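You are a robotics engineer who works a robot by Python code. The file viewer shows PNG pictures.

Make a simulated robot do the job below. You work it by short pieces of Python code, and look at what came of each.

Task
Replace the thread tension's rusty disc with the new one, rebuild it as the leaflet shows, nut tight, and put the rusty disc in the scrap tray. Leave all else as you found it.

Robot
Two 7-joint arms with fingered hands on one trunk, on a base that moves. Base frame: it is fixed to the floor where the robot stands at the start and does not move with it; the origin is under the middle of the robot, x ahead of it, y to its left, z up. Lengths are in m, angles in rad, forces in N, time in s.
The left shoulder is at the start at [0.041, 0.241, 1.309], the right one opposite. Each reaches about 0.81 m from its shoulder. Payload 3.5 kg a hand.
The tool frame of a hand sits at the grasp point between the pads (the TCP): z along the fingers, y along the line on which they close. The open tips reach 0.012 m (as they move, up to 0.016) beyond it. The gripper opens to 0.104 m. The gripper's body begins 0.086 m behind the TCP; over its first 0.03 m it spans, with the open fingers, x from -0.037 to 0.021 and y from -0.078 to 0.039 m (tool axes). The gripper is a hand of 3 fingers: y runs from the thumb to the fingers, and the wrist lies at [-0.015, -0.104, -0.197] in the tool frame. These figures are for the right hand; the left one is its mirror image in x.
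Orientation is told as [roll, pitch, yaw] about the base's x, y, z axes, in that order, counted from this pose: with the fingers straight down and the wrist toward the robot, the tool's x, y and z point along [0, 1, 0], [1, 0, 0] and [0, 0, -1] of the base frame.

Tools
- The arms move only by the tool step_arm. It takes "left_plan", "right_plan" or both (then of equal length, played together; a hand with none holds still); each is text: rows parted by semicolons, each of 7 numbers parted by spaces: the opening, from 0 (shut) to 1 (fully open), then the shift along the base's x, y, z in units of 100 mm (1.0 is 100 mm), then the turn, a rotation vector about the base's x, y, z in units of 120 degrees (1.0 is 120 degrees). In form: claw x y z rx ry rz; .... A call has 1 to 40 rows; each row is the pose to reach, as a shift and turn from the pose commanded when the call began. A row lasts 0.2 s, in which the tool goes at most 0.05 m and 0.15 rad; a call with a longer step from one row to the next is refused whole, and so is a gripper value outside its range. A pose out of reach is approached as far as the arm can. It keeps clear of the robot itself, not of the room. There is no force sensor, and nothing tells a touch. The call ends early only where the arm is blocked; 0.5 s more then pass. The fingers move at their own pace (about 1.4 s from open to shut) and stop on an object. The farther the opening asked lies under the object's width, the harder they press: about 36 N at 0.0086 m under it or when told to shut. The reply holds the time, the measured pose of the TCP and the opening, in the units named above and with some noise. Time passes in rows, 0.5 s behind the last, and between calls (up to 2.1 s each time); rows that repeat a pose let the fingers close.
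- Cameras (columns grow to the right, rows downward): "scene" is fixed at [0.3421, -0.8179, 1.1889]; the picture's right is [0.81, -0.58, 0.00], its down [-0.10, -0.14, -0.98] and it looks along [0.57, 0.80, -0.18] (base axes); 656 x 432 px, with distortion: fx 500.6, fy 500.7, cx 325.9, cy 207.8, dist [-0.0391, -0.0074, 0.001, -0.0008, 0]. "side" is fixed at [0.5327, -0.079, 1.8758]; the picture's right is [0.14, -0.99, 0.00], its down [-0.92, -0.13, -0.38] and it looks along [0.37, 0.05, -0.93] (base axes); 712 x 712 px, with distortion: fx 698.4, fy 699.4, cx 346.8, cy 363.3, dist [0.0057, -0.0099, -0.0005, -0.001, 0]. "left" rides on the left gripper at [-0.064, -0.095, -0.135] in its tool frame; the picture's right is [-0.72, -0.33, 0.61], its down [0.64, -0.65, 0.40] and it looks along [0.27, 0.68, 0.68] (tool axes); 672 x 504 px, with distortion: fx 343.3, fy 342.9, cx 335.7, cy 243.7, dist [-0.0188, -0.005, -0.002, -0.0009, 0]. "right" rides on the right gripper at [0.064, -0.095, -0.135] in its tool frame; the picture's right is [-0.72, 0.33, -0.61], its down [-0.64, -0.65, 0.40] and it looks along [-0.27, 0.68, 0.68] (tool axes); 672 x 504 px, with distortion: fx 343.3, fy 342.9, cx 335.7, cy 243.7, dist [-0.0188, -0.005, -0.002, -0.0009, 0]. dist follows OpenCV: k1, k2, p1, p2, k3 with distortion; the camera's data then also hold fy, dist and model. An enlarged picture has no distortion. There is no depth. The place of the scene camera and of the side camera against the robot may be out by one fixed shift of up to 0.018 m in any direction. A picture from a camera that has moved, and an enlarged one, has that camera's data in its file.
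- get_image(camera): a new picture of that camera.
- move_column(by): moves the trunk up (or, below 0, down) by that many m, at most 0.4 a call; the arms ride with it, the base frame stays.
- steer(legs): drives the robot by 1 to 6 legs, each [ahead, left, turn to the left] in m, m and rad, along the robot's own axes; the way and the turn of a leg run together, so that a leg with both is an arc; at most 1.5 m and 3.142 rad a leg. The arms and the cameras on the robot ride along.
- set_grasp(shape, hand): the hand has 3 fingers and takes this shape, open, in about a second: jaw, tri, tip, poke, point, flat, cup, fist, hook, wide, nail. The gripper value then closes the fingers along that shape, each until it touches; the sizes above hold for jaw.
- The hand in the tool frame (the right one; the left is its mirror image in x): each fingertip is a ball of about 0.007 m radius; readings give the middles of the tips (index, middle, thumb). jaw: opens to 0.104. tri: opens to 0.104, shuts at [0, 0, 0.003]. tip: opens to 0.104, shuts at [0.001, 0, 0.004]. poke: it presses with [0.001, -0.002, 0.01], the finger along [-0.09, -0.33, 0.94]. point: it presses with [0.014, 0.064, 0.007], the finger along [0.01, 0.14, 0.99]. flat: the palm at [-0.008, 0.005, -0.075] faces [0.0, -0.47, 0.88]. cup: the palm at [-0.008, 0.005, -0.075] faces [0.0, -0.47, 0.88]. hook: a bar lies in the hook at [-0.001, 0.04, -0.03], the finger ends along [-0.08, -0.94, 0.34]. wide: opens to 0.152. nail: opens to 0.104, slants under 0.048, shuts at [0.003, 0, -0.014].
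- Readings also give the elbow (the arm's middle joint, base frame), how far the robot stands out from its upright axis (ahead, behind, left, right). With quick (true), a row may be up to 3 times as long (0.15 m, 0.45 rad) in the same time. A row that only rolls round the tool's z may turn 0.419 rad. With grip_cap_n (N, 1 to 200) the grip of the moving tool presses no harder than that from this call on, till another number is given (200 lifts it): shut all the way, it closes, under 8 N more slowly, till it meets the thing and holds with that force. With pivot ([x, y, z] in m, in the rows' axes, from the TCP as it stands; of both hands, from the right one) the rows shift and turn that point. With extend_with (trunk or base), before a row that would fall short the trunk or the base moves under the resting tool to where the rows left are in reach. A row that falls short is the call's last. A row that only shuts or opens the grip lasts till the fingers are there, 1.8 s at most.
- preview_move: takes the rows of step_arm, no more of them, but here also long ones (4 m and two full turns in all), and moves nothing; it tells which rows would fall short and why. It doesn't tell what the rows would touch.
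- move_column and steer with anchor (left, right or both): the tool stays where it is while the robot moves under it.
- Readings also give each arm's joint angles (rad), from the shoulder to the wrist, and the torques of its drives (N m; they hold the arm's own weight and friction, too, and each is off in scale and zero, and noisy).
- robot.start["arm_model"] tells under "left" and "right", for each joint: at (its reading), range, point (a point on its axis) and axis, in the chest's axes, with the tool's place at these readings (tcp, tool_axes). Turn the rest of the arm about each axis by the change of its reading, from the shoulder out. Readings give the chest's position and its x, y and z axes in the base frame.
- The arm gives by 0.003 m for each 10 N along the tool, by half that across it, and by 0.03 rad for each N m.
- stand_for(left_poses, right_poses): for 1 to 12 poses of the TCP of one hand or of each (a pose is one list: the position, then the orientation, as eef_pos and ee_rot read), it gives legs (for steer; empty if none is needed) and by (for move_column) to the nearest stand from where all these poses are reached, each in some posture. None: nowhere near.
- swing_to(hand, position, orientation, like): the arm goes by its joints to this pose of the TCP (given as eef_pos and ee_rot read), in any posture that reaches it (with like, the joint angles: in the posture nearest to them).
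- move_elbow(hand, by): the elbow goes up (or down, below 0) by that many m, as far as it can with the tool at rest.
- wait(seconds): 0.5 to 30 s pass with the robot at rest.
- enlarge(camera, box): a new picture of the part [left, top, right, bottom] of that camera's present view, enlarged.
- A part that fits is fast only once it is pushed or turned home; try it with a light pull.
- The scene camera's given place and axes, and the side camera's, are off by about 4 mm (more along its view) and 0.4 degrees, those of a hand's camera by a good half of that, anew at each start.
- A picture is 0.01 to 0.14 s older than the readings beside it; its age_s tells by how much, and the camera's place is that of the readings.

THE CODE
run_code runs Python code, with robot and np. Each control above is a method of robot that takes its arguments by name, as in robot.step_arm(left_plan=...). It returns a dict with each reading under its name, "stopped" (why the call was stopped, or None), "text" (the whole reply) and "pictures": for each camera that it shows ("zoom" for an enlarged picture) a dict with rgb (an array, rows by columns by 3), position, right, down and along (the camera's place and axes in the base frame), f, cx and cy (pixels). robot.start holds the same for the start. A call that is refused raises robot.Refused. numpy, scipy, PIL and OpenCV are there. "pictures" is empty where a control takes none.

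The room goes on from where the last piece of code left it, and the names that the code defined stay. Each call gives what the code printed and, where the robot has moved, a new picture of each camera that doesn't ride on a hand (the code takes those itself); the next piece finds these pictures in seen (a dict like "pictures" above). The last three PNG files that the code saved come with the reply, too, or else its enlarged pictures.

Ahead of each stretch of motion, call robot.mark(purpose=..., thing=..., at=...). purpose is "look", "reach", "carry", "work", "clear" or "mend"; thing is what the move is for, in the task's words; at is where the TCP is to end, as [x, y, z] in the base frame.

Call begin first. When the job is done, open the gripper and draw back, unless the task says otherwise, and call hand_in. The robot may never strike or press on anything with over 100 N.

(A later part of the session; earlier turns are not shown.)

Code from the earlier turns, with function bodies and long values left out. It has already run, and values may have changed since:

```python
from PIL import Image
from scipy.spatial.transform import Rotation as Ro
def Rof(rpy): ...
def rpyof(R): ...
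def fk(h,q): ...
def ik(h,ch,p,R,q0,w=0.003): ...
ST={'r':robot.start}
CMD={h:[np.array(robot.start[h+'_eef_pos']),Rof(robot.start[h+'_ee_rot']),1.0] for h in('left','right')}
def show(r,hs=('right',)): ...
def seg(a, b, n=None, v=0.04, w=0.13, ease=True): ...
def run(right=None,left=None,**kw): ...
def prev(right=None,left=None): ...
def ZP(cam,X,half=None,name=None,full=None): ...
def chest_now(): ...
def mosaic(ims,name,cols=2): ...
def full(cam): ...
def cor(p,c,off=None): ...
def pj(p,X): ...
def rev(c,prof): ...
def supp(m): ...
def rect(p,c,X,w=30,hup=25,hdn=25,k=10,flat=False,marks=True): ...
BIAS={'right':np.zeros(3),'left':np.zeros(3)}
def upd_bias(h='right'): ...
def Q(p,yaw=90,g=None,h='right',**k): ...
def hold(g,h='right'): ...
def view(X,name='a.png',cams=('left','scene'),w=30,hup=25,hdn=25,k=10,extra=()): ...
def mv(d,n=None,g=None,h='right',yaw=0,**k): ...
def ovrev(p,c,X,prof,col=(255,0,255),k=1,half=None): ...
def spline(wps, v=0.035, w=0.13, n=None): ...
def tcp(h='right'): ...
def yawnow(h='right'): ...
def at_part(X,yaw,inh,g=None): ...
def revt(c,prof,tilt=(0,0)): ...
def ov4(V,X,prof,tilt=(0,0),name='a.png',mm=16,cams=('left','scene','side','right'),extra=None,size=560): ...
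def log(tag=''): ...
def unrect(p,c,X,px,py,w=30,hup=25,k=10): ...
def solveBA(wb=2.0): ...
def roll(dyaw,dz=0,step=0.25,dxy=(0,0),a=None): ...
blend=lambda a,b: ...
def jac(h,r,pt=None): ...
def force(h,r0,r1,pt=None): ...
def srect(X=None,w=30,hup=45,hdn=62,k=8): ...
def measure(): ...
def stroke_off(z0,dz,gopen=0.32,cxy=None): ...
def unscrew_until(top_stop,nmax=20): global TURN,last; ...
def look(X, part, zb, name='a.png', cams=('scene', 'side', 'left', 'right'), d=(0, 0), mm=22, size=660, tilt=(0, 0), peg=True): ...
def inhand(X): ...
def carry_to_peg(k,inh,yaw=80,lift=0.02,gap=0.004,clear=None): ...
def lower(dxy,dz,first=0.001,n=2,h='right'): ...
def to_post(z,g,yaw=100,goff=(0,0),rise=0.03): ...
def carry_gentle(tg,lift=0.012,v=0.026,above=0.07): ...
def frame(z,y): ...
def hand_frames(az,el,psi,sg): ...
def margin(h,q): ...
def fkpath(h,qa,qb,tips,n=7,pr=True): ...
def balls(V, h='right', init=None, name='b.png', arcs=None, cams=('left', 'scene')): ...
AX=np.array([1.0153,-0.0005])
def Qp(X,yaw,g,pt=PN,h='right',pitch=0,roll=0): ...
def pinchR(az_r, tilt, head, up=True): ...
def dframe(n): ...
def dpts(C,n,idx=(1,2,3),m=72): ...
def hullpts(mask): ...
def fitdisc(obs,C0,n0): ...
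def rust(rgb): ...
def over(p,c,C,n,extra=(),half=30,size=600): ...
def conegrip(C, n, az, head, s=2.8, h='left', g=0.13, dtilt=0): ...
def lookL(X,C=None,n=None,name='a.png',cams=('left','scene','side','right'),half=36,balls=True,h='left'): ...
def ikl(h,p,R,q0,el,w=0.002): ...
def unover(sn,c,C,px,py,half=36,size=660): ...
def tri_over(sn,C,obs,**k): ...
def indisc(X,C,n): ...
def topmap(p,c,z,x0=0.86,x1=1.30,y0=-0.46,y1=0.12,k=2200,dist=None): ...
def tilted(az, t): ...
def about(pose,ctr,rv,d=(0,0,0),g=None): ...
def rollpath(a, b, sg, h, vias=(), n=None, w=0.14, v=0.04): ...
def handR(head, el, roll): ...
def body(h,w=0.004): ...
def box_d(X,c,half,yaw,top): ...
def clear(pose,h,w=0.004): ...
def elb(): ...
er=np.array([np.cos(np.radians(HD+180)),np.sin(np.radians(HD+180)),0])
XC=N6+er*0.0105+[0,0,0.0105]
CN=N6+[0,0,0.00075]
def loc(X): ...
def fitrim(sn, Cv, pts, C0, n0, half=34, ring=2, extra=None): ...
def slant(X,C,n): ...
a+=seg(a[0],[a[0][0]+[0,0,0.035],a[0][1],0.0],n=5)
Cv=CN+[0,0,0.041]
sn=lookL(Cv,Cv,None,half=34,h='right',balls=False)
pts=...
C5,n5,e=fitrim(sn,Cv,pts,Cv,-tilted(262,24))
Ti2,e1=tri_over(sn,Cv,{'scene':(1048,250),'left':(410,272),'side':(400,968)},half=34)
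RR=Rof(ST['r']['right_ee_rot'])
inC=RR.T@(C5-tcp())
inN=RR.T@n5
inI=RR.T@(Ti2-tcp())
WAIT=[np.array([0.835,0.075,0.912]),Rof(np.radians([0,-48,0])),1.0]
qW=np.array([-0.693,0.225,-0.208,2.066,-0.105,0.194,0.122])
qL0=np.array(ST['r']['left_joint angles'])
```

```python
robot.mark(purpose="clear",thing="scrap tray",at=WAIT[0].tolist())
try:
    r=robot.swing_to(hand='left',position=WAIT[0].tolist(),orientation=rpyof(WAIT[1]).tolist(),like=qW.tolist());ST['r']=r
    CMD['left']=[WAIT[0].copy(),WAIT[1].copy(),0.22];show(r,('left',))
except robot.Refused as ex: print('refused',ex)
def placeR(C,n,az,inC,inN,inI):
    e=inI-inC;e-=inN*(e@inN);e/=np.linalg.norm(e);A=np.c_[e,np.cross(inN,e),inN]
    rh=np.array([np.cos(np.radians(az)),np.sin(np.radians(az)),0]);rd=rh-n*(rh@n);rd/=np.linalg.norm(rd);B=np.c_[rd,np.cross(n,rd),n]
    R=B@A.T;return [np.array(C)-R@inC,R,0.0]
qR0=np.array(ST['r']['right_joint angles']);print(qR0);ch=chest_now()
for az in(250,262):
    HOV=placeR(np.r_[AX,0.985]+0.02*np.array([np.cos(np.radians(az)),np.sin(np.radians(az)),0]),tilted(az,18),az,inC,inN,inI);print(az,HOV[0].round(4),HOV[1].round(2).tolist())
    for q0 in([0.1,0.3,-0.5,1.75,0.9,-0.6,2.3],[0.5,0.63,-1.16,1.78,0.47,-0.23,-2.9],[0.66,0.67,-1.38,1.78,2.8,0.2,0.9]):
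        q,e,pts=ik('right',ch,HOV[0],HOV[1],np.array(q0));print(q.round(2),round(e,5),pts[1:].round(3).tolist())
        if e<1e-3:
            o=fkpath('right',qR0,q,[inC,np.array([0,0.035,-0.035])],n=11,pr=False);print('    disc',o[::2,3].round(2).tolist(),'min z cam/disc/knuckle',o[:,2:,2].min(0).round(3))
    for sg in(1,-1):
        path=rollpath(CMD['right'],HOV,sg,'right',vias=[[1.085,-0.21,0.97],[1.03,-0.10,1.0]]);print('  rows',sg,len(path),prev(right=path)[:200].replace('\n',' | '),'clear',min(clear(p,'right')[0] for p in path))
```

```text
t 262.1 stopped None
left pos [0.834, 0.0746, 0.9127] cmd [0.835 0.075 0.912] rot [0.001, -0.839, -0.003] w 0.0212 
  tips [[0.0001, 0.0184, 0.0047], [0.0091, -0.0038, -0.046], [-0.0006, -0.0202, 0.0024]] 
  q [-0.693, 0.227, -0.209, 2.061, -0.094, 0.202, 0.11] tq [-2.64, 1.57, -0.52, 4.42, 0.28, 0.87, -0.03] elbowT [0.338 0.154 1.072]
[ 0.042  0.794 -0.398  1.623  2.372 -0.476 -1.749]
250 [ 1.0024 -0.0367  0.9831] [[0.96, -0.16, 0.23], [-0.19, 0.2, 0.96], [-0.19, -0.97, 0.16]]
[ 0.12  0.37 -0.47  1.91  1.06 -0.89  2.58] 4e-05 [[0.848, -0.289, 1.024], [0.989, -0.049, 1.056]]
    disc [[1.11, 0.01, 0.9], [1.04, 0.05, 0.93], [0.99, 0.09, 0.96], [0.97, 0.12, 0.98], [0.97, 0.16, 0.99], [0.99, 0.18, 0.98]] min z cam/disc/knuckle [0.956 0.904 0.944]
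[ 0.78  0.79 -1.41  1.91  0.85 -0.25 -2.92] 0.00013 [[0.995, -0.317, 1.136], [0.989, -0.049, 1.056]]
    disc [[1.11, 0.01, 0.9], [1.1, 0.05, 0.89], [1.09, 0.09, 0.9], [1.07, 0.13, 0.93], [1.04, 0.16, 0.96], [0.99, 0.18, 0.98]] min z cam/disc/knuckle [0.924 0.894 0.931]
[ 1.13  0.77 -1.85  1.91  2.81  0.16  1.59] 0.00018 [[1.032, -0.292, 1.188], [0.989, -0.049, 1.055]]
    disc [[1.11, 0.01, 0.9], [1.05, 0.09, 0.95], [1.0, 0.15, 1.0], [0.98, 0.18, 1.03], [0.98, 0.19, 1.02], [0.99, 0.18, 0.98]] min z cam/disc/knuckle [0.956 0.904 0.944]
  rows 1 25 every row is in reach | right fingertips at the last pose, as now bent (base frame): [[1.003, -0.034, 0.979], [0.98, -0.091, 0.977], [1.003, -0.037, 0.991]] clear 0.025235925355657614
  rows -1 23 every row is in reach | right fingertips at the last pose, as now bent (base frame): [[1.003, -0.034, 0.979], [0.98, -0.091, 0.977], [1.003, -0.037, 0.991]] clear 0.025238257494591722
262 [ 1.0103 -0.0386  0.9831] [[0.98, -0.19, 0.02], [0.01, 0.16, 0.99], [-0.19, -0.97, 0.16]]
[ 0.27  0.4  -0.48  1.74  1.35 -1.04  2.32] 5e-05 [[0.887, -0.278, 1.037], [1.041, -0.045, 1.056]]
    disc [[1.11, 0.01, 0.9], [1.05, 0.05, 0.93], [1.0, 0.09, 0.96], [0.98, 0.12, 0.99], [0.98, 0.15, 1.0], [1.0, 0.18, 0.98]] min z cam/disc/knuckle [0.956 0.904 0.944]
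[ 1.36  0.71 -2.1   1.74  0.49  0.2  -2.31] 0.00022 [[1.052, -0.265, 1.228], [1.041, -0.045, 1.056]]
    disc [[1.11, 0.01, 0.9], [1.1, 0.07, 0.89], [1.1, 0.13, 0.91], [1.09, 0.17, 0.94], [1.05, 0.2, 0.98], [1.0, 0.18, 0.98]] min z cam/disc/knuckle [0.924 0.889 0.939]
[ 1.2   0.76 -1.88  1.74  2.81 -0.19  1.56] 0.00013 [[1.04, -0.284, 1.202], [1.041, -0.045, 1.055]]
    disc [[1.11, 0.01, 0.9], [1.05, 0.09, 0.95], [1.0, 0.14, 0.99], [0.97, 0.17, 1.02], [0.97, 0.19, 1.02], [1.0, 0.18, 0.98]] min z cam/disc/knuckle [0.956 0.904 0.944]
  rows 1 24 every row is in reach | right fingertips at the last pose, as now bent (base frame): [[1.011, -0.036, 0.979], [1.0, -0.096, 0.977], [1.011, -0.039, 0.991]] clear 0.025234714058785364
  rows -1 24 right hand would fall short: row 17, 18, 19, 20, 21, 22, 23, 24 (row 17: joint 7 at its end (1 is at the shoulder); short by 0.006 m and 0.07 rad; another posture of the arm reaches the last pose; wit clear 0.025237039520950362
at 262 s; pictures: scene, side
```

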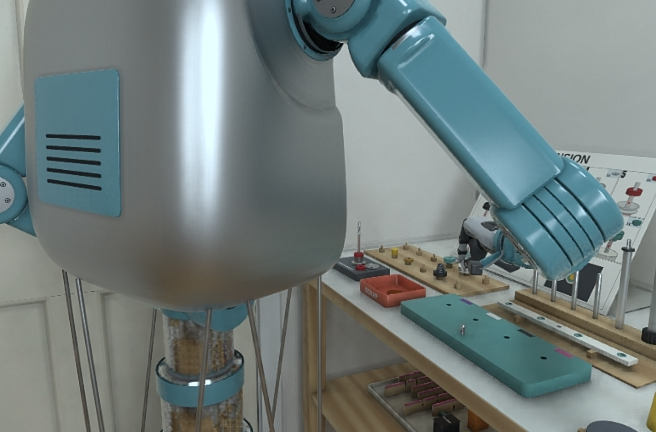

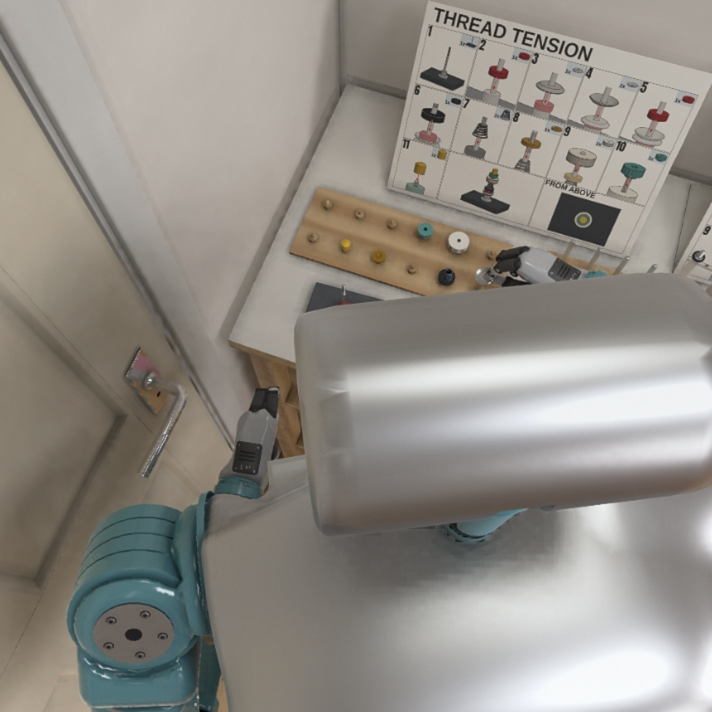

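```python
az=258;rz=np.array([np.cos(np.radians(az)),np.sin(np.radians(az)),0])
HOV=placeR(np.r_[AX,0.979]+0.003*rz,tilted(az,18),az,inC,inN,inI);HOV[0]=HOV[0]+BIAS['right']
path=rollpath(CMD['right'],HOV,1,'right',vias=[[1.085,-0.21,0.965],[1.025,-0.09,1.0]])
print(len(path),prev(right=path)[:100],min(clear(p,'right')[0] for p in path))
dm=[np.min(np.linalg.norm(dpts(p[0]+p[1]@inC,p[1]@inN)-np.r_[AX,0.961],axis=1)) for p in path];print(np.round(dm[-6:],3))
robot.mark(purpose="carry",thing="new disc",at=HOV[0].round(4).tolist())
r=run(right=path);show(r)
RR=Rof(r['right_ee_rot']);Cv=tcp()+RR@inC;nv=RR@inN
sn=lookL(Cv-[0,0,0.006],Cv,nv,half=30,h='right',balls=False)
```

```text
25 every row is in reach
right fingertips at the last pose, as now bent (base frame): [[1.013, -0.018,  0.006761141297449965
[0.039 0.03  0.021 0.015 0.014 0.016]
t 267.6 stopped None
right pos [1.0109, -0.0214, 0.9761] cmd [ 1.0121 -0.0207  0.9779] rot [-2.257, 1.315, 2.379] w 0.0011 
  tips [[0.0031, 0.0025, 0.0033], [-0.0083, -0.0029, -0.0566], [0.0004, -0.0087, 0.003]] 
  q [1.15, 0.712, -1.836, 1.745, 2.627, -0.077, 1.758] tq [11.62, 1.55, 4.61, 2.38, 0.15, 0.22, -0.14] elbowT [ 1.036 -0.274  1.188]
at 268 s; pictures: scene, side, a.png
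```

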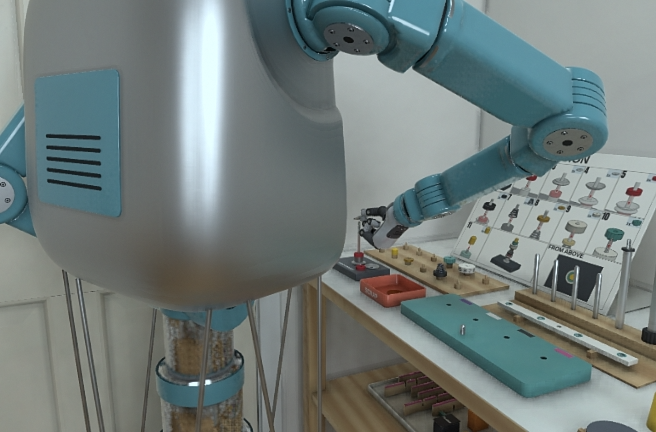

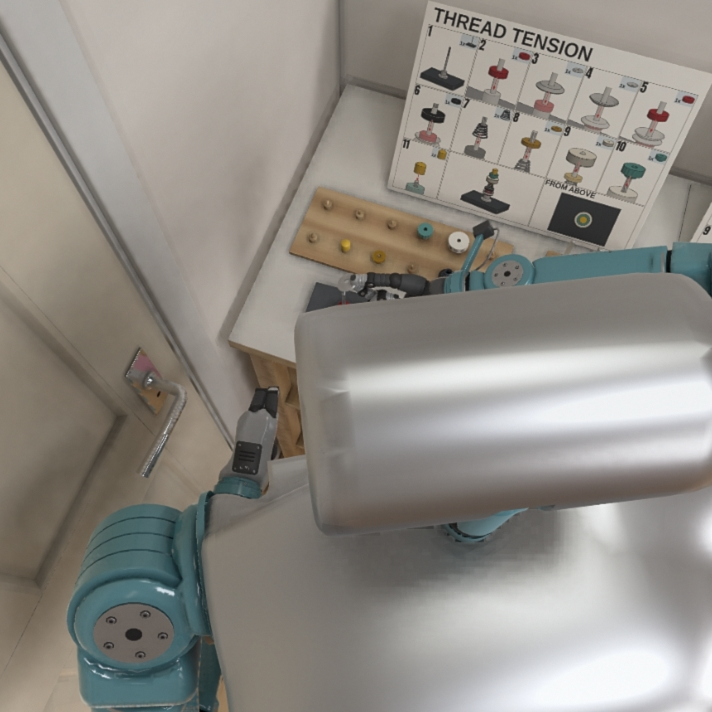

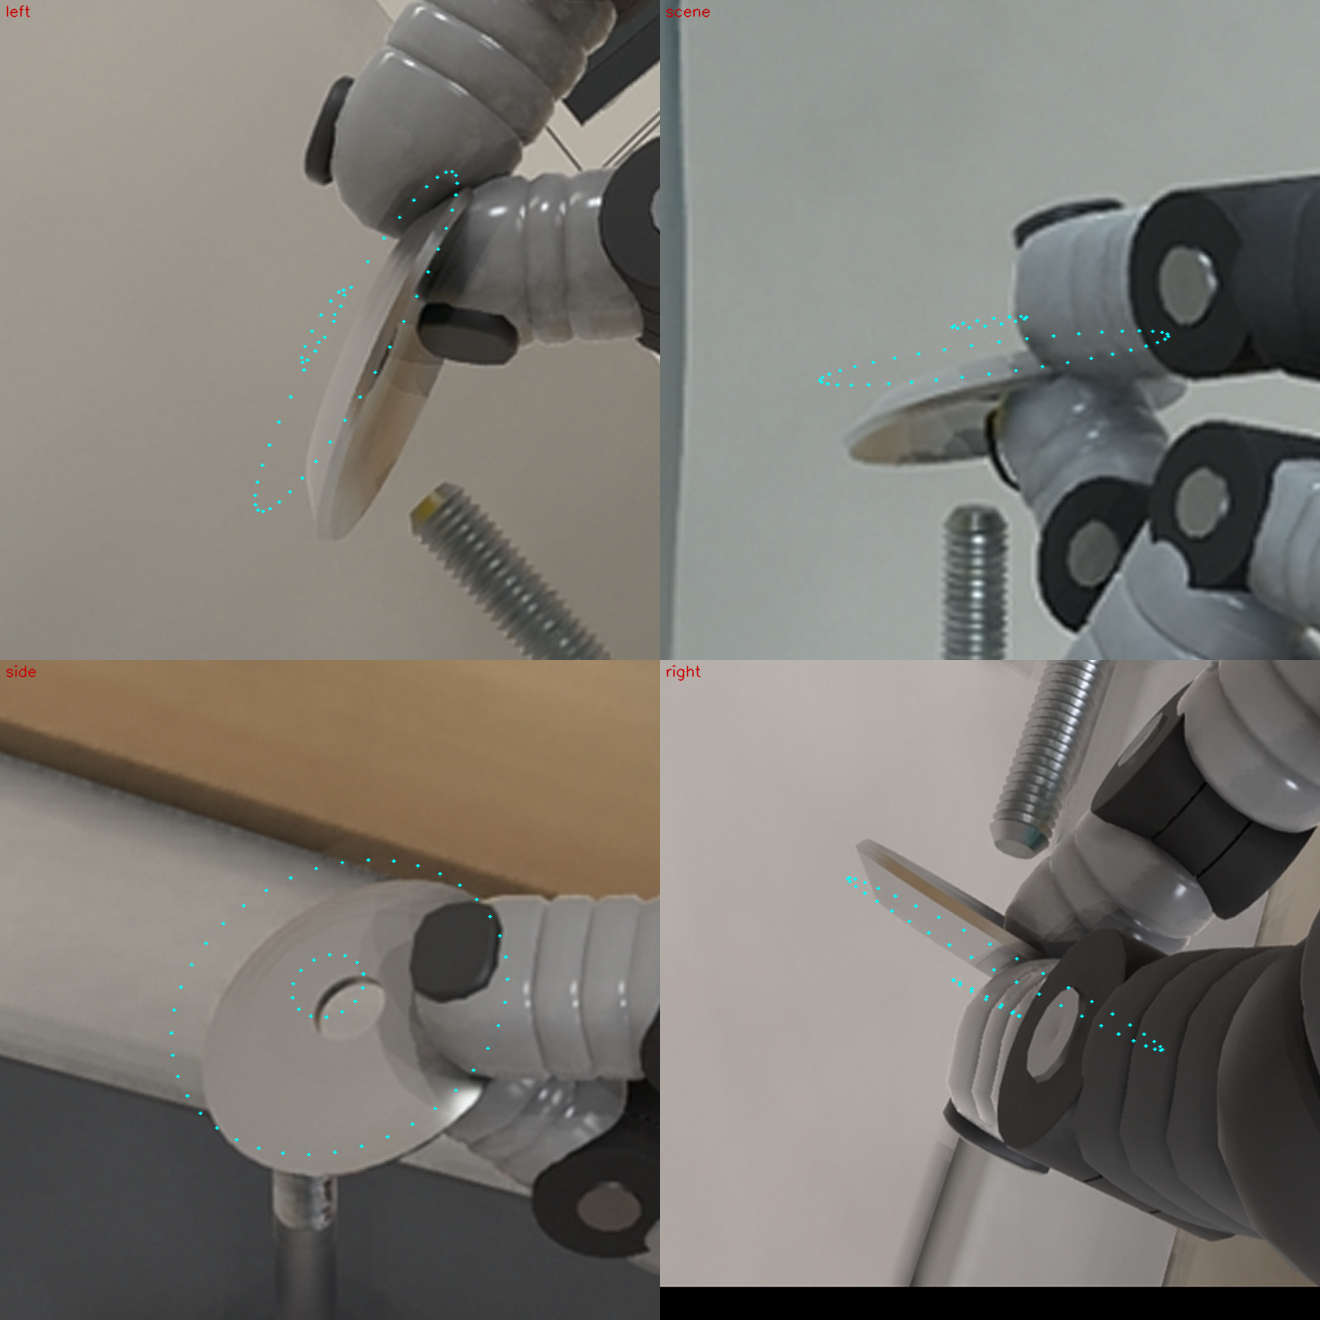

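```python
pts={'left':[(330,540),(312,505),(306,455),(325,395),(360,300),(395,243),(470,190),(352,530),(385,480),(420,415),(440,370)],
     'scene':[(843,443),(870,405),(920,378),(980,360),(1025,352),(860,463),(920,464),(985,456),(1186,390),(1165,404)],
     'side':[(202,1075),(215,1010),(262,942),(330,895),(400,880),(450,886),(218,1130),(270,1168),(330,1175),(400,1153),(460,1115)]}
C6,n6,e=fitrim(sn,Cv,pts,Cv-[0,0,0.004],tilted(258,24),half=30);print(C6,n6,e,'tilt',np.degrees(np.arccos(n6[2])),'high az',np.degrees(np.arctan2(-n6[1],-n6[0]))%360)
Pt,e3=tri_over(sn,Cv,{'scene':(975,509),'left':(424,498)},half=30);print('post top',Pt,e3)
Ti2,e1=tri_over(sn,Cv,{'scene':(1072,418),'left':(478,252)},half=30);print('index',Ti2,e1,indisc(Ti2,C6,n6))
mosaic([over(sn[c],c,Cv,None,[(Ti2,.0065),(np.r_[AX,0.961],0.0019)]+[(x,0.0001) for x in dpts(C6,n6,(2,0),40)],30,660) for c in('left','scene','side','right')],'b.png',2)
v=view([*AX,0.965],name='a.png',w=30,hup=28,hdn=16,k=14)
```

```text
[ 1.0149 -0.0049  0.9739] [0.0649 0.4109 0.9094] 0.1992154791773345 tilt 24.584285419996245 high az 261.0258404567908
post top [ 1.0154 -0.0001  0.9613] [0.6 0.6]
index [ 1.0127 -0.0166  0.9731] [0.9 0.9] (np.float64(10.552951169739476), np.float64(-5.616373832023279))
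at 268 s; pictures: b.png, a.png
```

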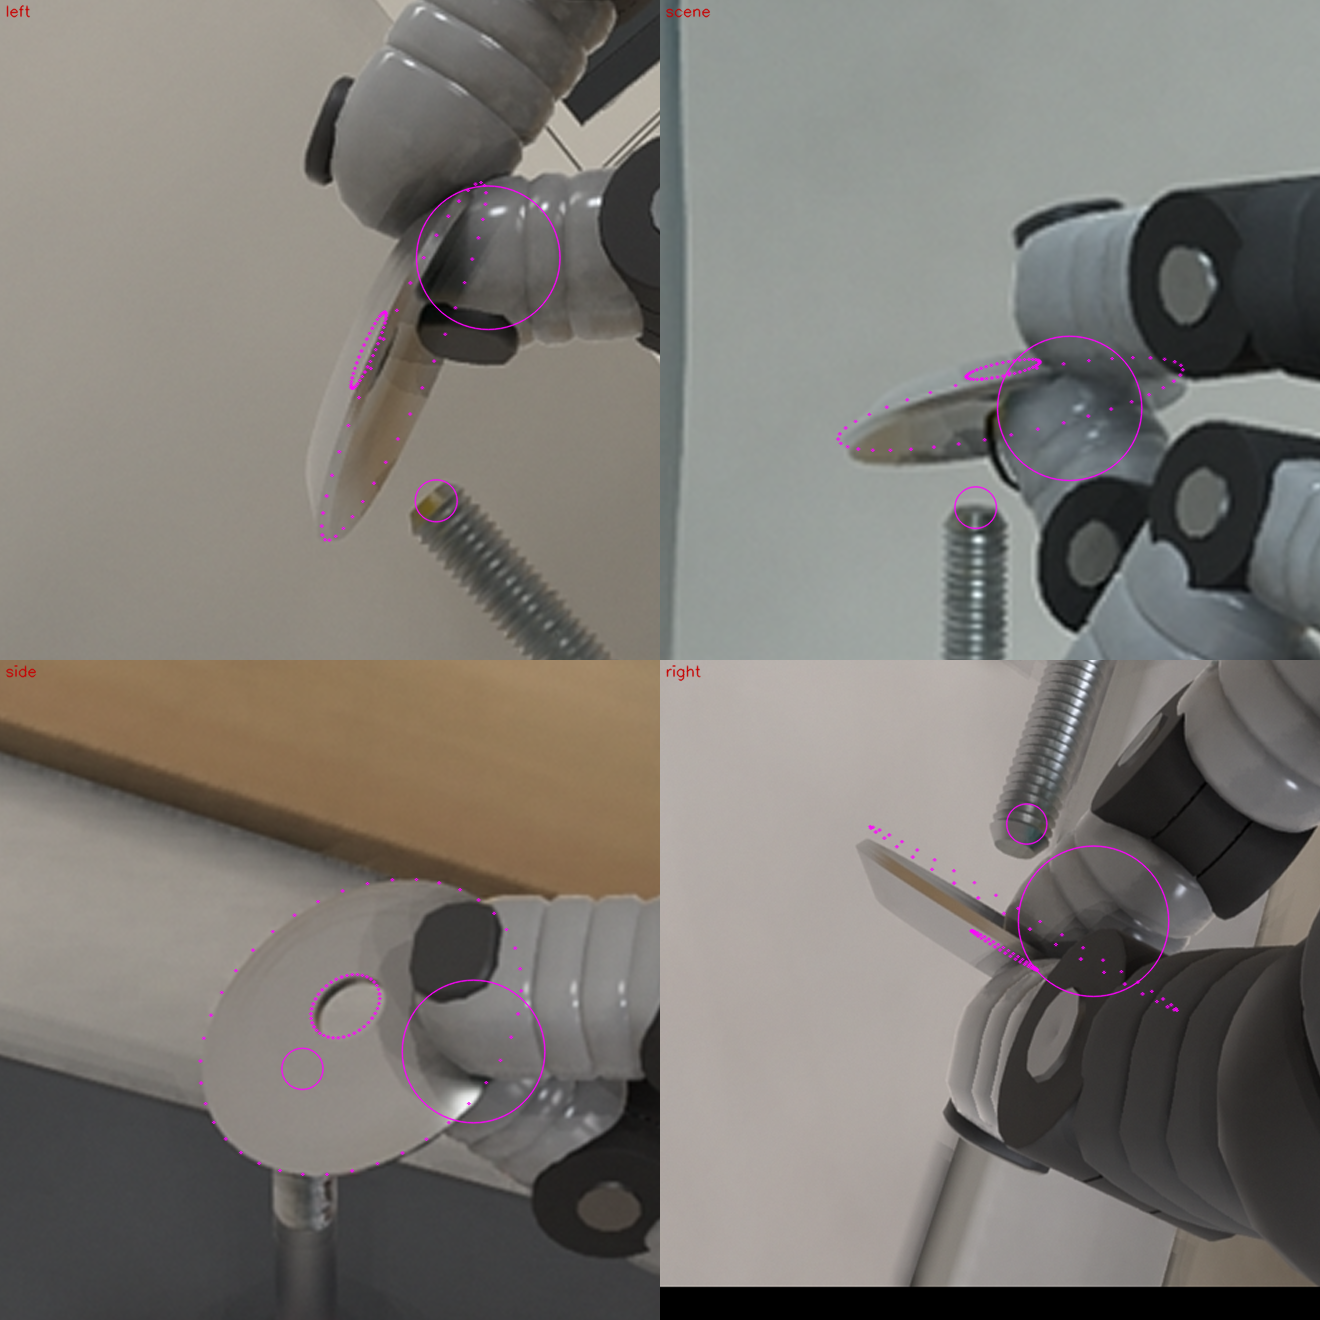

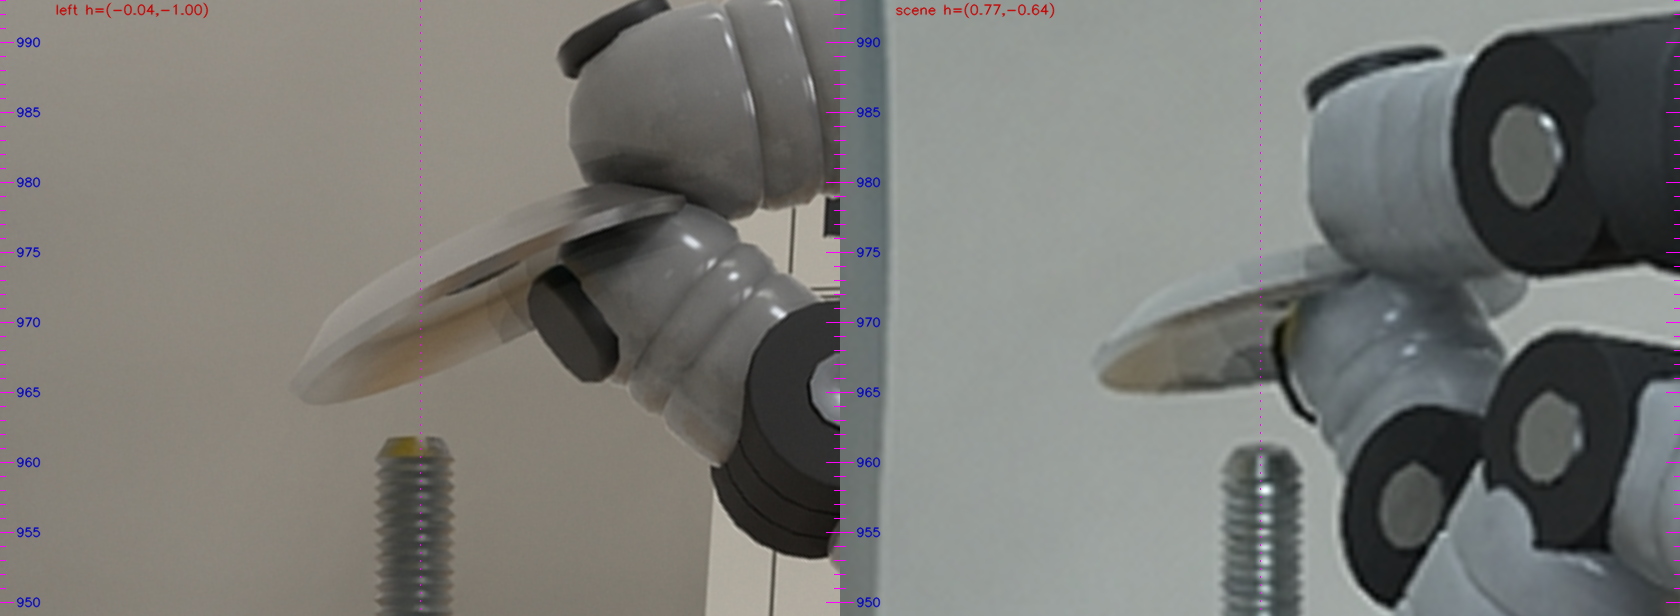

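```python
C6=np.array([1.0153,-0.0050,0.9732])
axr=np.cross(n6,[0,0,1.]);axr/=np.linalg.norm(axr)
b=about(CMD['right'],C6,axr*np.radians(7),(0.0001,0.0045,-0.0062))
m=about(CMD['right'],C6,axr*np.radians(5),(0.0001,0.004,-0.002))
r=run(right=spline([CMD['right'],m,b],n=4));show(r)
v=view([*AX,0.963],name='a.png',w=26,hup=20,hdn=14,k=18)
s2=ZP('side',np.r_[AX,0.967]);n7=Ro.from_rotvec(axr*np.radians(7)).as_matrix()@n6
Image.fromarray(over(s2,'side',np.r_[1.0154,-0.0003,0.967],n7,[],22,660)).save('b.png')
```

```text
t 269.5 stopped None
right pos [1.0113, -0.0168, 0.9684] cmd [ 1.0122 -0.0167  0.9697] rot [-2.561, 1.235, 2.09] w 0.0021 
  tips [[0.0031, 0.0025, 0.0033], [-0.0083, -0.0029, -0.0566], [0.0001, -0.0094, 0.0018]] 
  q [0.817, 0.693, -1.459, 1.646, 2.4, -0.232, 1.744] tq [10.66, 3.03, 4.21, 3.73, 0.18, 0.22, -0.07] elbowT [ 0.996 -0.289  1.126]
at 270 s; pictures: scene, side, a.png, b.png
```

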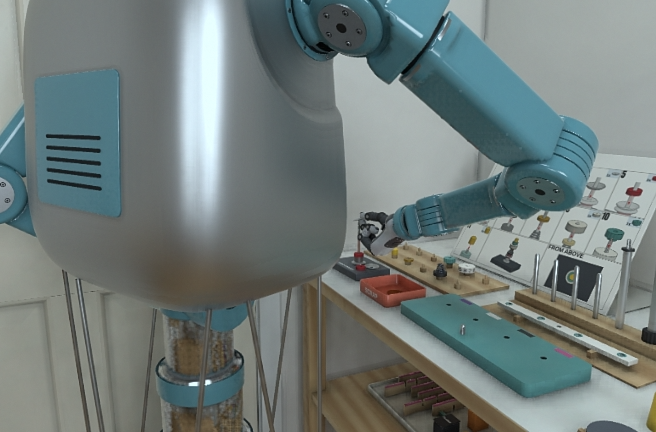

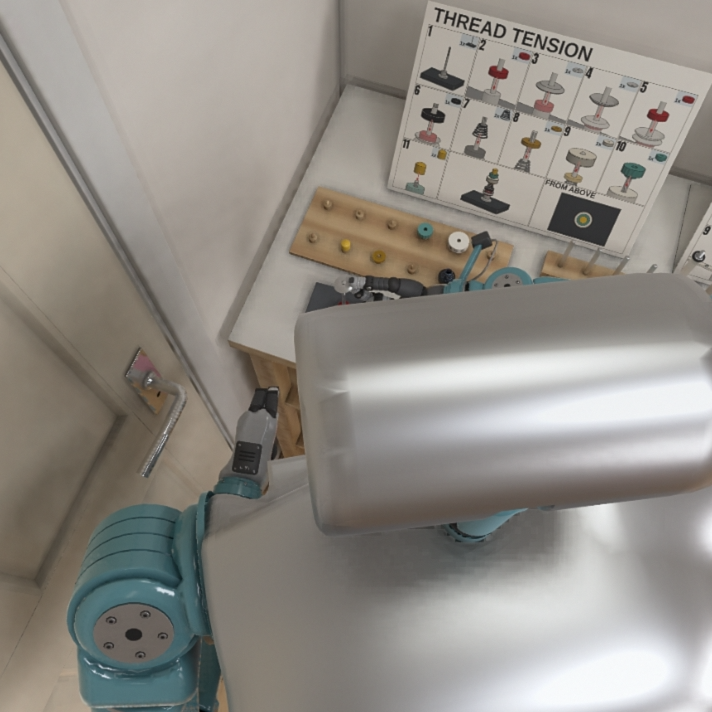

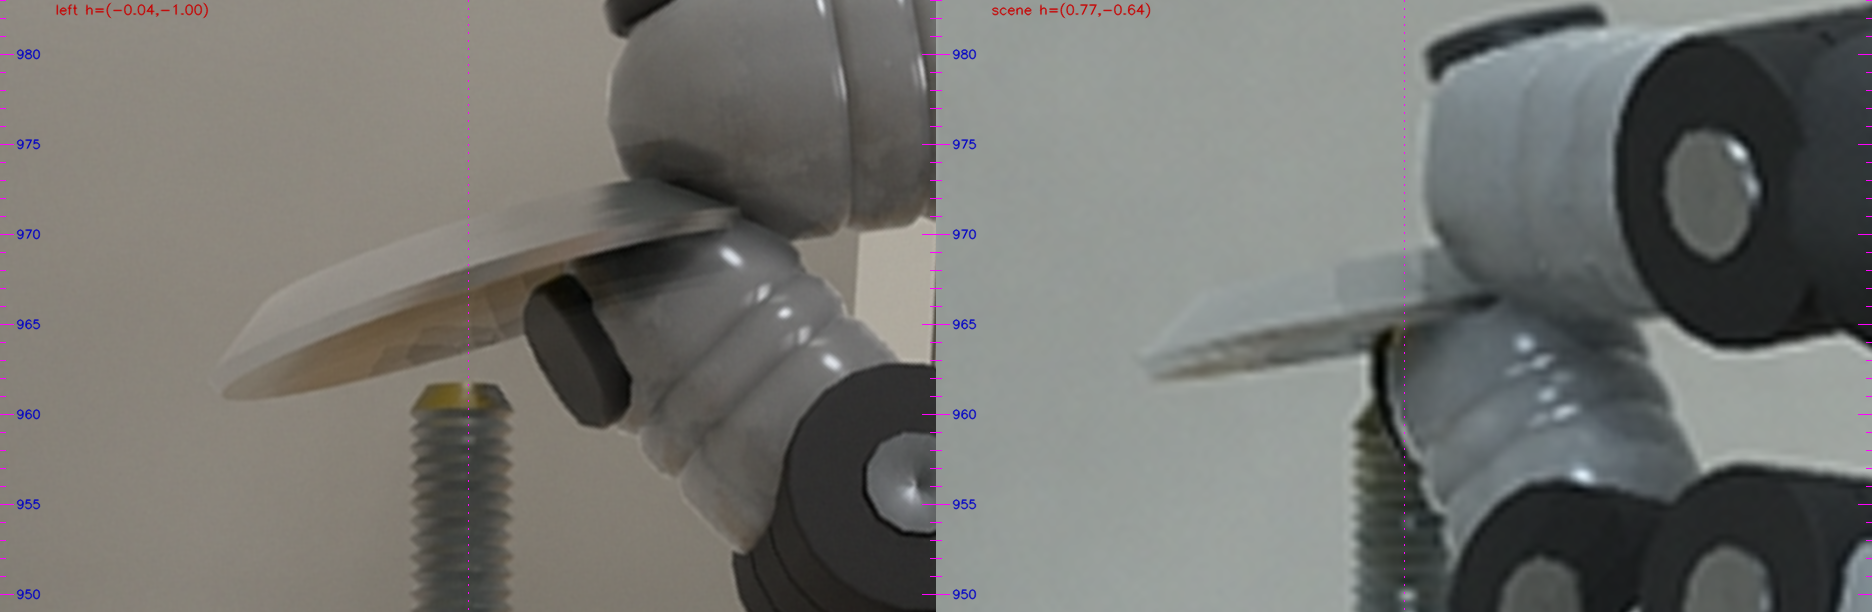

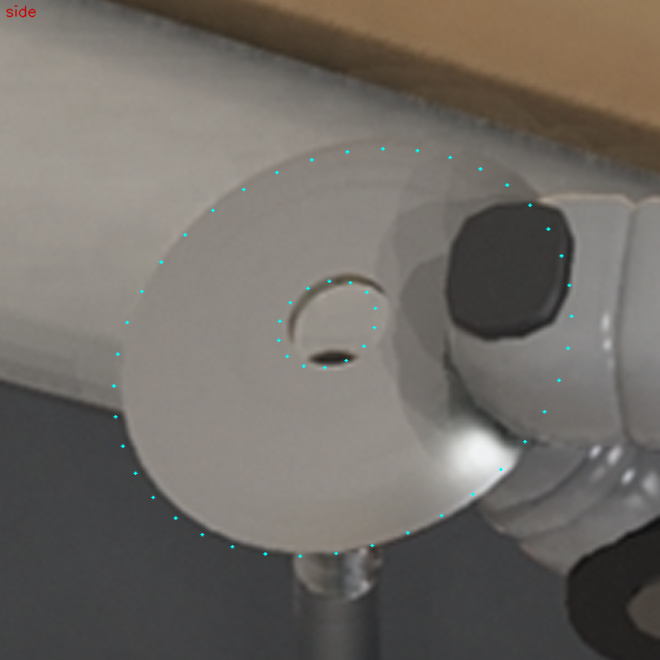

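```python
r=run(right=mv([0,0,-0.014],n=5));show(r)
v=view([*AX,0.955],name='a.png',w=26,hup=20,hdn=16,k=16)
```

```text
t 271.0 stopped None
right pos [1.0106, -0.0179, 0.9534] cmd [ 1.0122 -0.0167  0.9557] rot [-2.561, 1.235, 2.09] w 0.0021 
  tips [[0.0031, 0.0025, 0.0033], [-0.0083, -0.0029, -0.0566], [0.0001, -0.0094, 0.0018]] 
  q [0.761, 0.668, -1.412, 1.593, 2.402, -0.267, 1.696] tq [9.62, 2.38, 4.44, 3.35, 0.25, 0.07, -0.12] elbowT [ 0.991 -0.289  1.114]
at 271 s; pictures: scene, side, a.png
```

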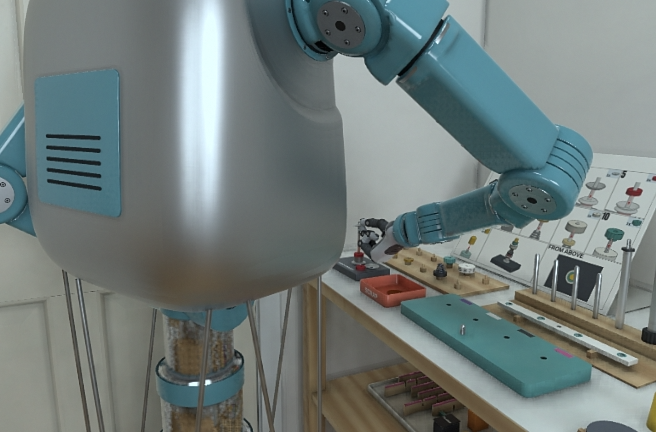

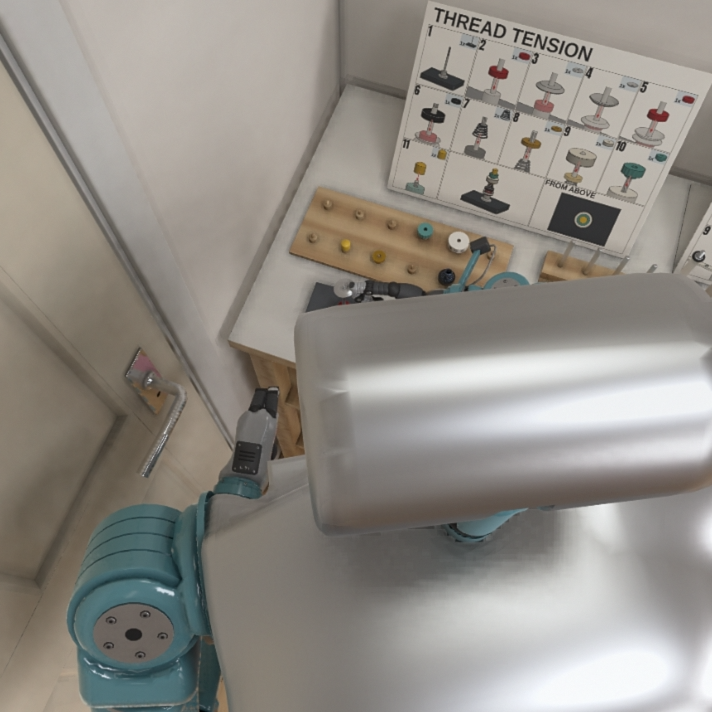

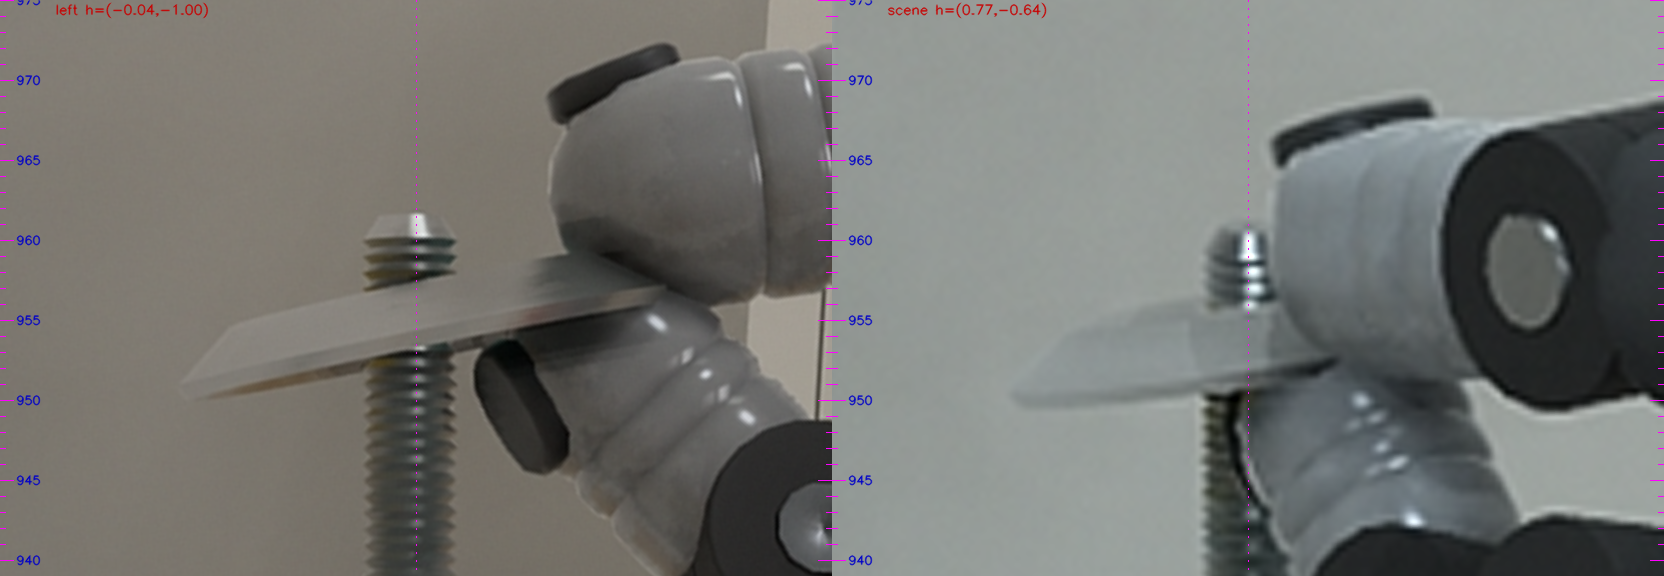

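```python
a=mv([0,0,-0.02],n=4)
print('clear',[clear(p,'right') for p in a[-1:]],(a[-1][0]+a[-1][1]@np.array([0,0.039,-0.09])).round(3))
r=run(right=a);assert not r['stopped']
robot.mark(purpose="clear",thing="new disc",at=(CMD['right'][0]+rz*0.03+[0,0,0.01]).round(4).tolist())
a=hold(0.13);a+=seg(a[0],[a[0][0]+rz*0.028+[0,0,0.002],a[0][1],0.13],n=4)
r=run(right=a);show(r)
v=view([*AX,0.885],name='a.png',w=50,hup=28,hdn=36,k=9)
```

```text
clear [(np.float64(-0.0003531207503393889), 0)] [ 0.998 -0.092  0.874]
t 274.6 stopped None
right pos [1.0046, -0.0446, 0.9353] cmd [ 1.0064 -0.0441  0.9377] rot [-2.562, 1.236, 2.093] w 0.0149 
  tips [[-0.0005, 0.0145, 0.0039], [-0.0091, -0.0028, -0.0476], [-0.0006, -0.0142, 0.0028]] 
  q [0.649, 0.707, -1.319, 1.585, 2.409, -0.33, 1.611] tq [9.8, 3.68, 3.87, 3.84, 0.21, 0.15, -0.07] elbowT [ 0.975 -0.309  1.106]
at 275 s; pictures: scene, side, a.png
```

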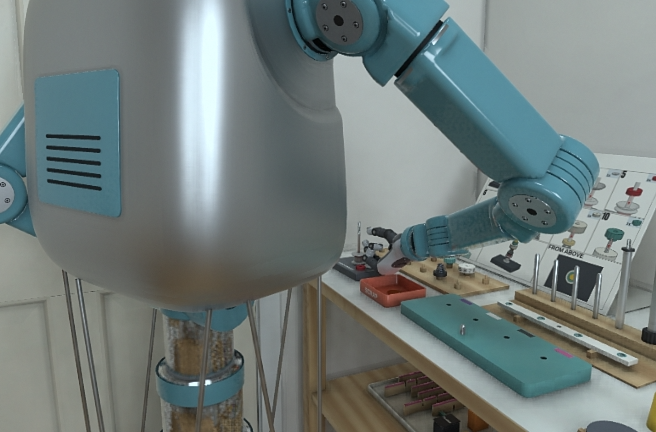

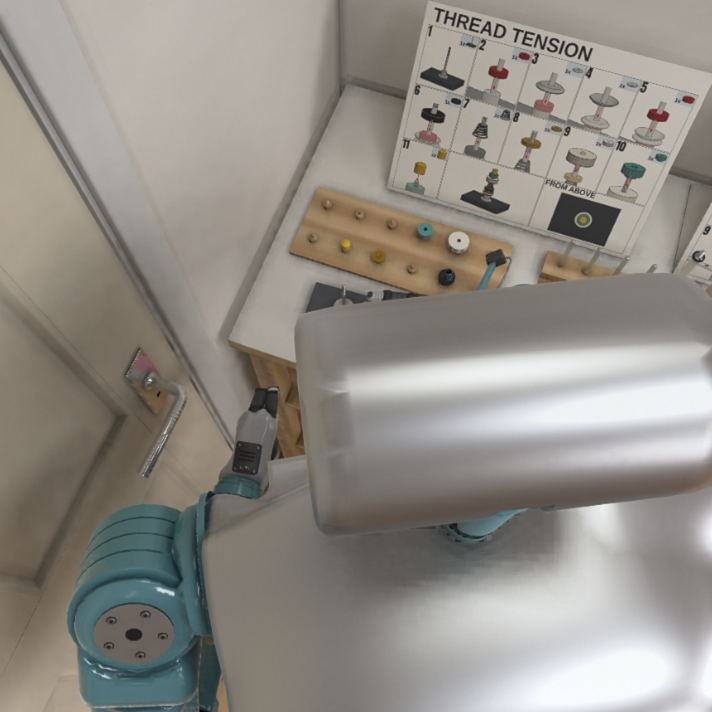

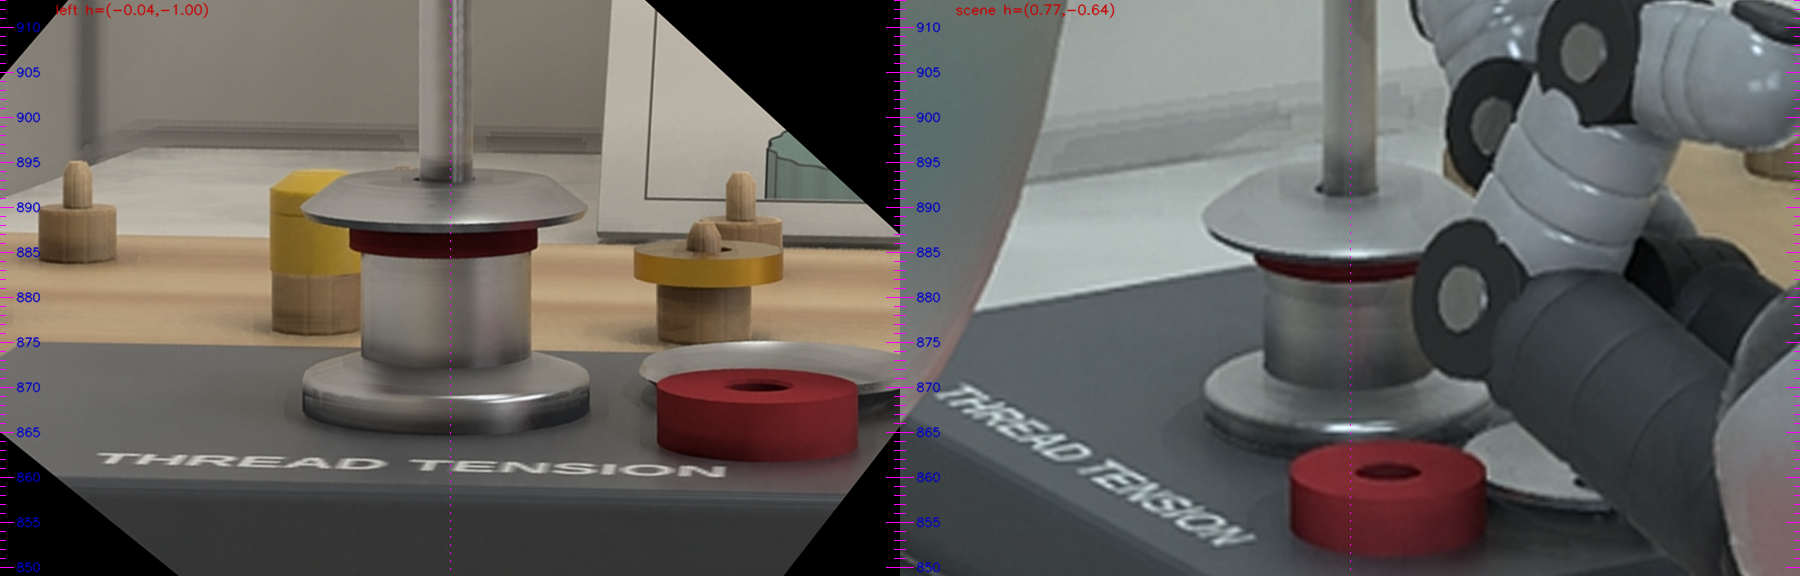

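```python
HD=76;er=np.array([np.cos(np.radians(HD+180)),np.sin(np.radians(HD+180)),0]);et=np.cross([0,0,1.],er)
Rp=Rof(np.radians([0,-35,HD]))
D2=np.array([1.020,-0.037,0.866])
PIX=np.array([0.001,0.0135,0.0068])   # index ball in the tool frame at 12 mm opening
tg=[D2+er*0.0087+[0,0,0.0085+0.028]-Rp@PIX+BIAS['right'],Rp,0.12]
path=rollpath(CMD['right'],tg,-1,'right',vias=[[1.003,-0.06,0.985],[1.008,-0.07,0.965]])
print(len(path),prev(right=path)[:200],[round(clear(p,'right',0.012)[0],3) for p in path])
```

```text
25 right hand would fall short: row 24, 25 (row 24: joint 3, 7 at its end (1 is at the shoulder); short by 0.004 m and 3.299 rad; another posture of the arm reaches the last pose; with extend_with the ro [np.float64(0.002), np.float64(0.008), np.float64(0.013), np.float64(0.017), np.float64(0.023), np.float64(0.028), np.float64(0.035), np.float64(0.039), np.float64(0.043), np.float64(0.047), np.float64(0.048), np.float64(0.048), np.float64(0.048), np.float64(0.048), np.float64(0.047), np.float64(0.046), np.float64(0.045), np.float64(0.044), np.float64(0.041), np.float64(0.035), np.float64(0.029), np.float64(0.023), np.float64(0.018), np.float64(0.013), np.float64(0.011)]
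at 275 s; pictures: scene, side
```

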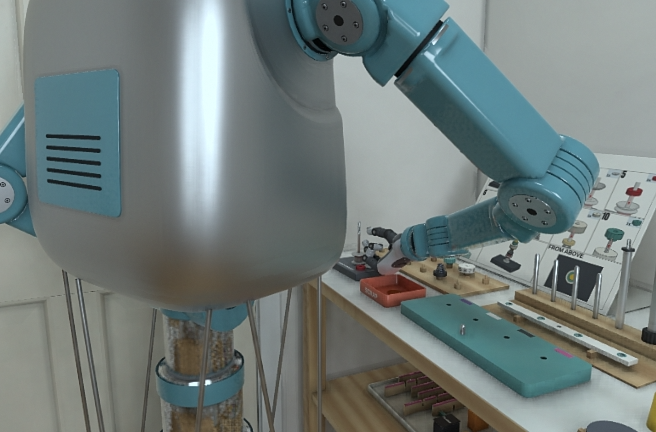

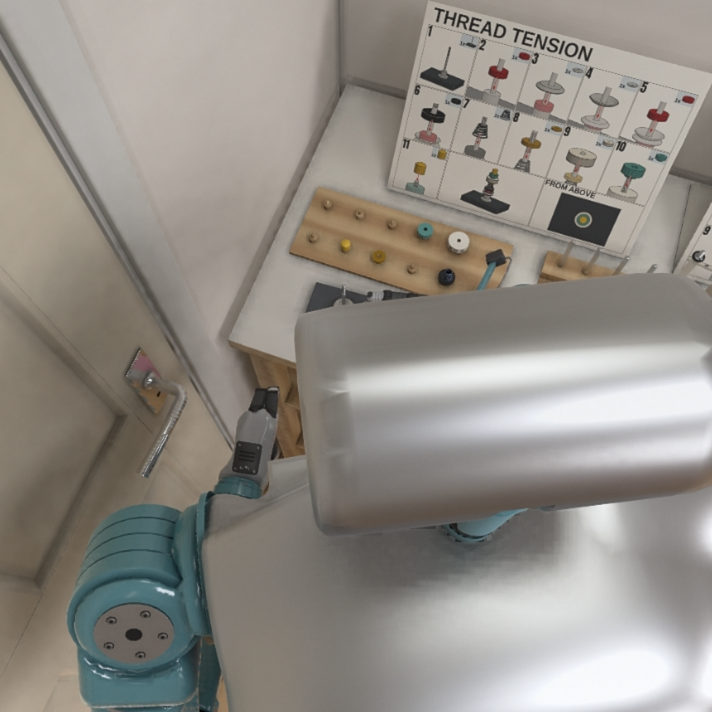

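```python
def swingclear(h,qa,qb,w,n=15):
    ch=chest_now();out=[]
    for t in np.linspace(0,1,n):
        x,Rx,pts=fk(h,np.array(qa)+(np.array(qb)-qa)*t);p=[ch[1]@x+ch[0],ch[1]@Rx,0];out.append((round(clear(p,h,w)[0],3),clear(p,h,w)[1],p[0].round(3).tolist()))
    return out
qR0=np.array(ST['r']['right_joint angles']);ch=chest_now()
tg2=[tg[0]+[0,-0.004,0.012],Rp,0.12]
for q0 in([0.5,0.65,-1.1,1.5,2.2,-0.3,-1.3],[0.3,0.55,-0.7,1.5,2.0,-0.5,-1.5],[0.8,0.7,-1.5,1.5,2.4,-0.2,-1.3]):
    q,e,pts=ik('right',ch,tg2[0],Rp,np.array(q0));print(q.round(2),round(e,5),pts[1:].round(3).tolist())
    print('  ',[(float(a),b) for a,b,_ in swingclear('right',qR0,q,0.014)]);print('  ',[c for _,_,c in swingclear('right',qR0,q,0.014,6)])
```

```text
[ 0.68  0.76 -1.33  1.73  2.16 -0.01 -1.33] 0.00014 [[0.98, -0.318, 1.119], [1.015, -0.06, 1.015]]
   [(-0.002, 11), (0.004, 11), (0.004, 10), (0.007, 10), (0.012, 10), (0.019, 10), (0.029, 10), (0.033, 1), (0.033, 1), (0.034, 1), (0.034, 1), (0.031, 6), (0.026, 6), (0.024, 6), (0.023, 6)]
   [[1.005, -0.043, 0.936], [0.991, -0.042, 0.947], [0.979, -0.043, 0.944], [0.977, -0.048, 0.931], [0.99, -0.056, 0.918], [1.016, -0.063, 0.913]]
[ 0.26  0.55 -0.7   1.72  1.41 -0.43 -0.92] 0.00024 [[0.898, -0.312, 1.051], [1.015, -0.06, 1.015]]
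   [(-0.002, 11), (0.006, 10), (0.009, 10), (0.015, 10), (0.023, 10), (0.028, 1), (0.029, 1), (0.029, 1), (0.028, 2), (0.028, 1), (0.027, 1), (0.027, 1), (0.028, 1), (0.026, 6), (0.023, 6)]
   [[1.005, -0.043, 0.936], [0.98, -0.031, 0.957], [0.962, -0.029, 0.959], [0.96, -0.033, 0.946], [0.979, -0.044, 0.927], [1.016, -0.063, 0.913]]
[ 0.69  0.76 -1.33  1.73  2.27 -0.   -1.44] 4e-05 [[0.981, -0.318, 1.119], [1.015, -0.06, 1.015]]
   [(-0.002, 11), (0.004, 10), (0.005, 10), (0.008, 10), (0.013, 10), (0.02, 10), (0.03, 10), (0.033, 1), (0.033, 1), (0.033, 1), (0.034, 1), (0.032, 6), (0.027, 6), (0.024, 6), (0.023, 6)]
   [[1.005, -0.043, 0.936], [0.991, -0.041, 0.948], [0.979, -0.043, 0.946], [0.977, -0.048, 0.933], [0.99, -0.055, 0.919], [1.016, -0.063, 0.913]]
at 275 s; pictures: none, as the robot has not moved
```

```python
q,e,pts=ik('right',ch,tg2[0],Rp,np.array([0.3,0.55,-0.7,1.5,2.0,-0.5,-1.5]))
robot.mark(purpose="reach",thing="upper disc",at=(tg[0]-[0,0,0.028]).round(4).tolist())
r=robot.swing_to(hand='right',position=tg2[0].tolist(),orientation=rpyof(Rp).tolist(),like=q.tolist());ST['r']=r
CMD['right']=[tg2[0].copy(),Rp.copy(),0.13];show(r)
Cv=D2+er*0.012+[0,0,0.003]
sn={c:ZP(c,Cv,full=full(c) if c in('left','right') else None,half={'right':130,'left':70}.get(c)) for c in('left','scene','right')}
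mosaic([over(sn[c],c,Cv,None,[(x,0.0001) for x in dpts(D2+[0,0,0.00075],np.array([0,0,-1.]),(2,0),40)],50,660) for c in('left','scene','right')]+[rect(sn['right'],'right',D2+er*0.012,55,55,55,6,flat=True)],'a.png',2)
```

```text
t 277.9 stopped None
right pos [1.0161, -0.0627, 0.913] cmd [ 1.0162 -0.0634  0.9131] rot [-0.001, -0.612, 1.33] w 0.015 
  tips [[-0.0005, 0.0145, 0.0039], [-0.0097, -0.0034, -0.0472], [-0.0006, -0.0142, 0.0028]] 
  q [0.265, 0.552, -0.698, 1.726, 1.414, -0.426, -0.923] tq [7.67, 2.48, 2.83, 4.82, 0.39, 0.77, 0.07] elbowT [ 0.897 -0.312  1.052]
at 278 s; pictures: scene, side, a.png
```

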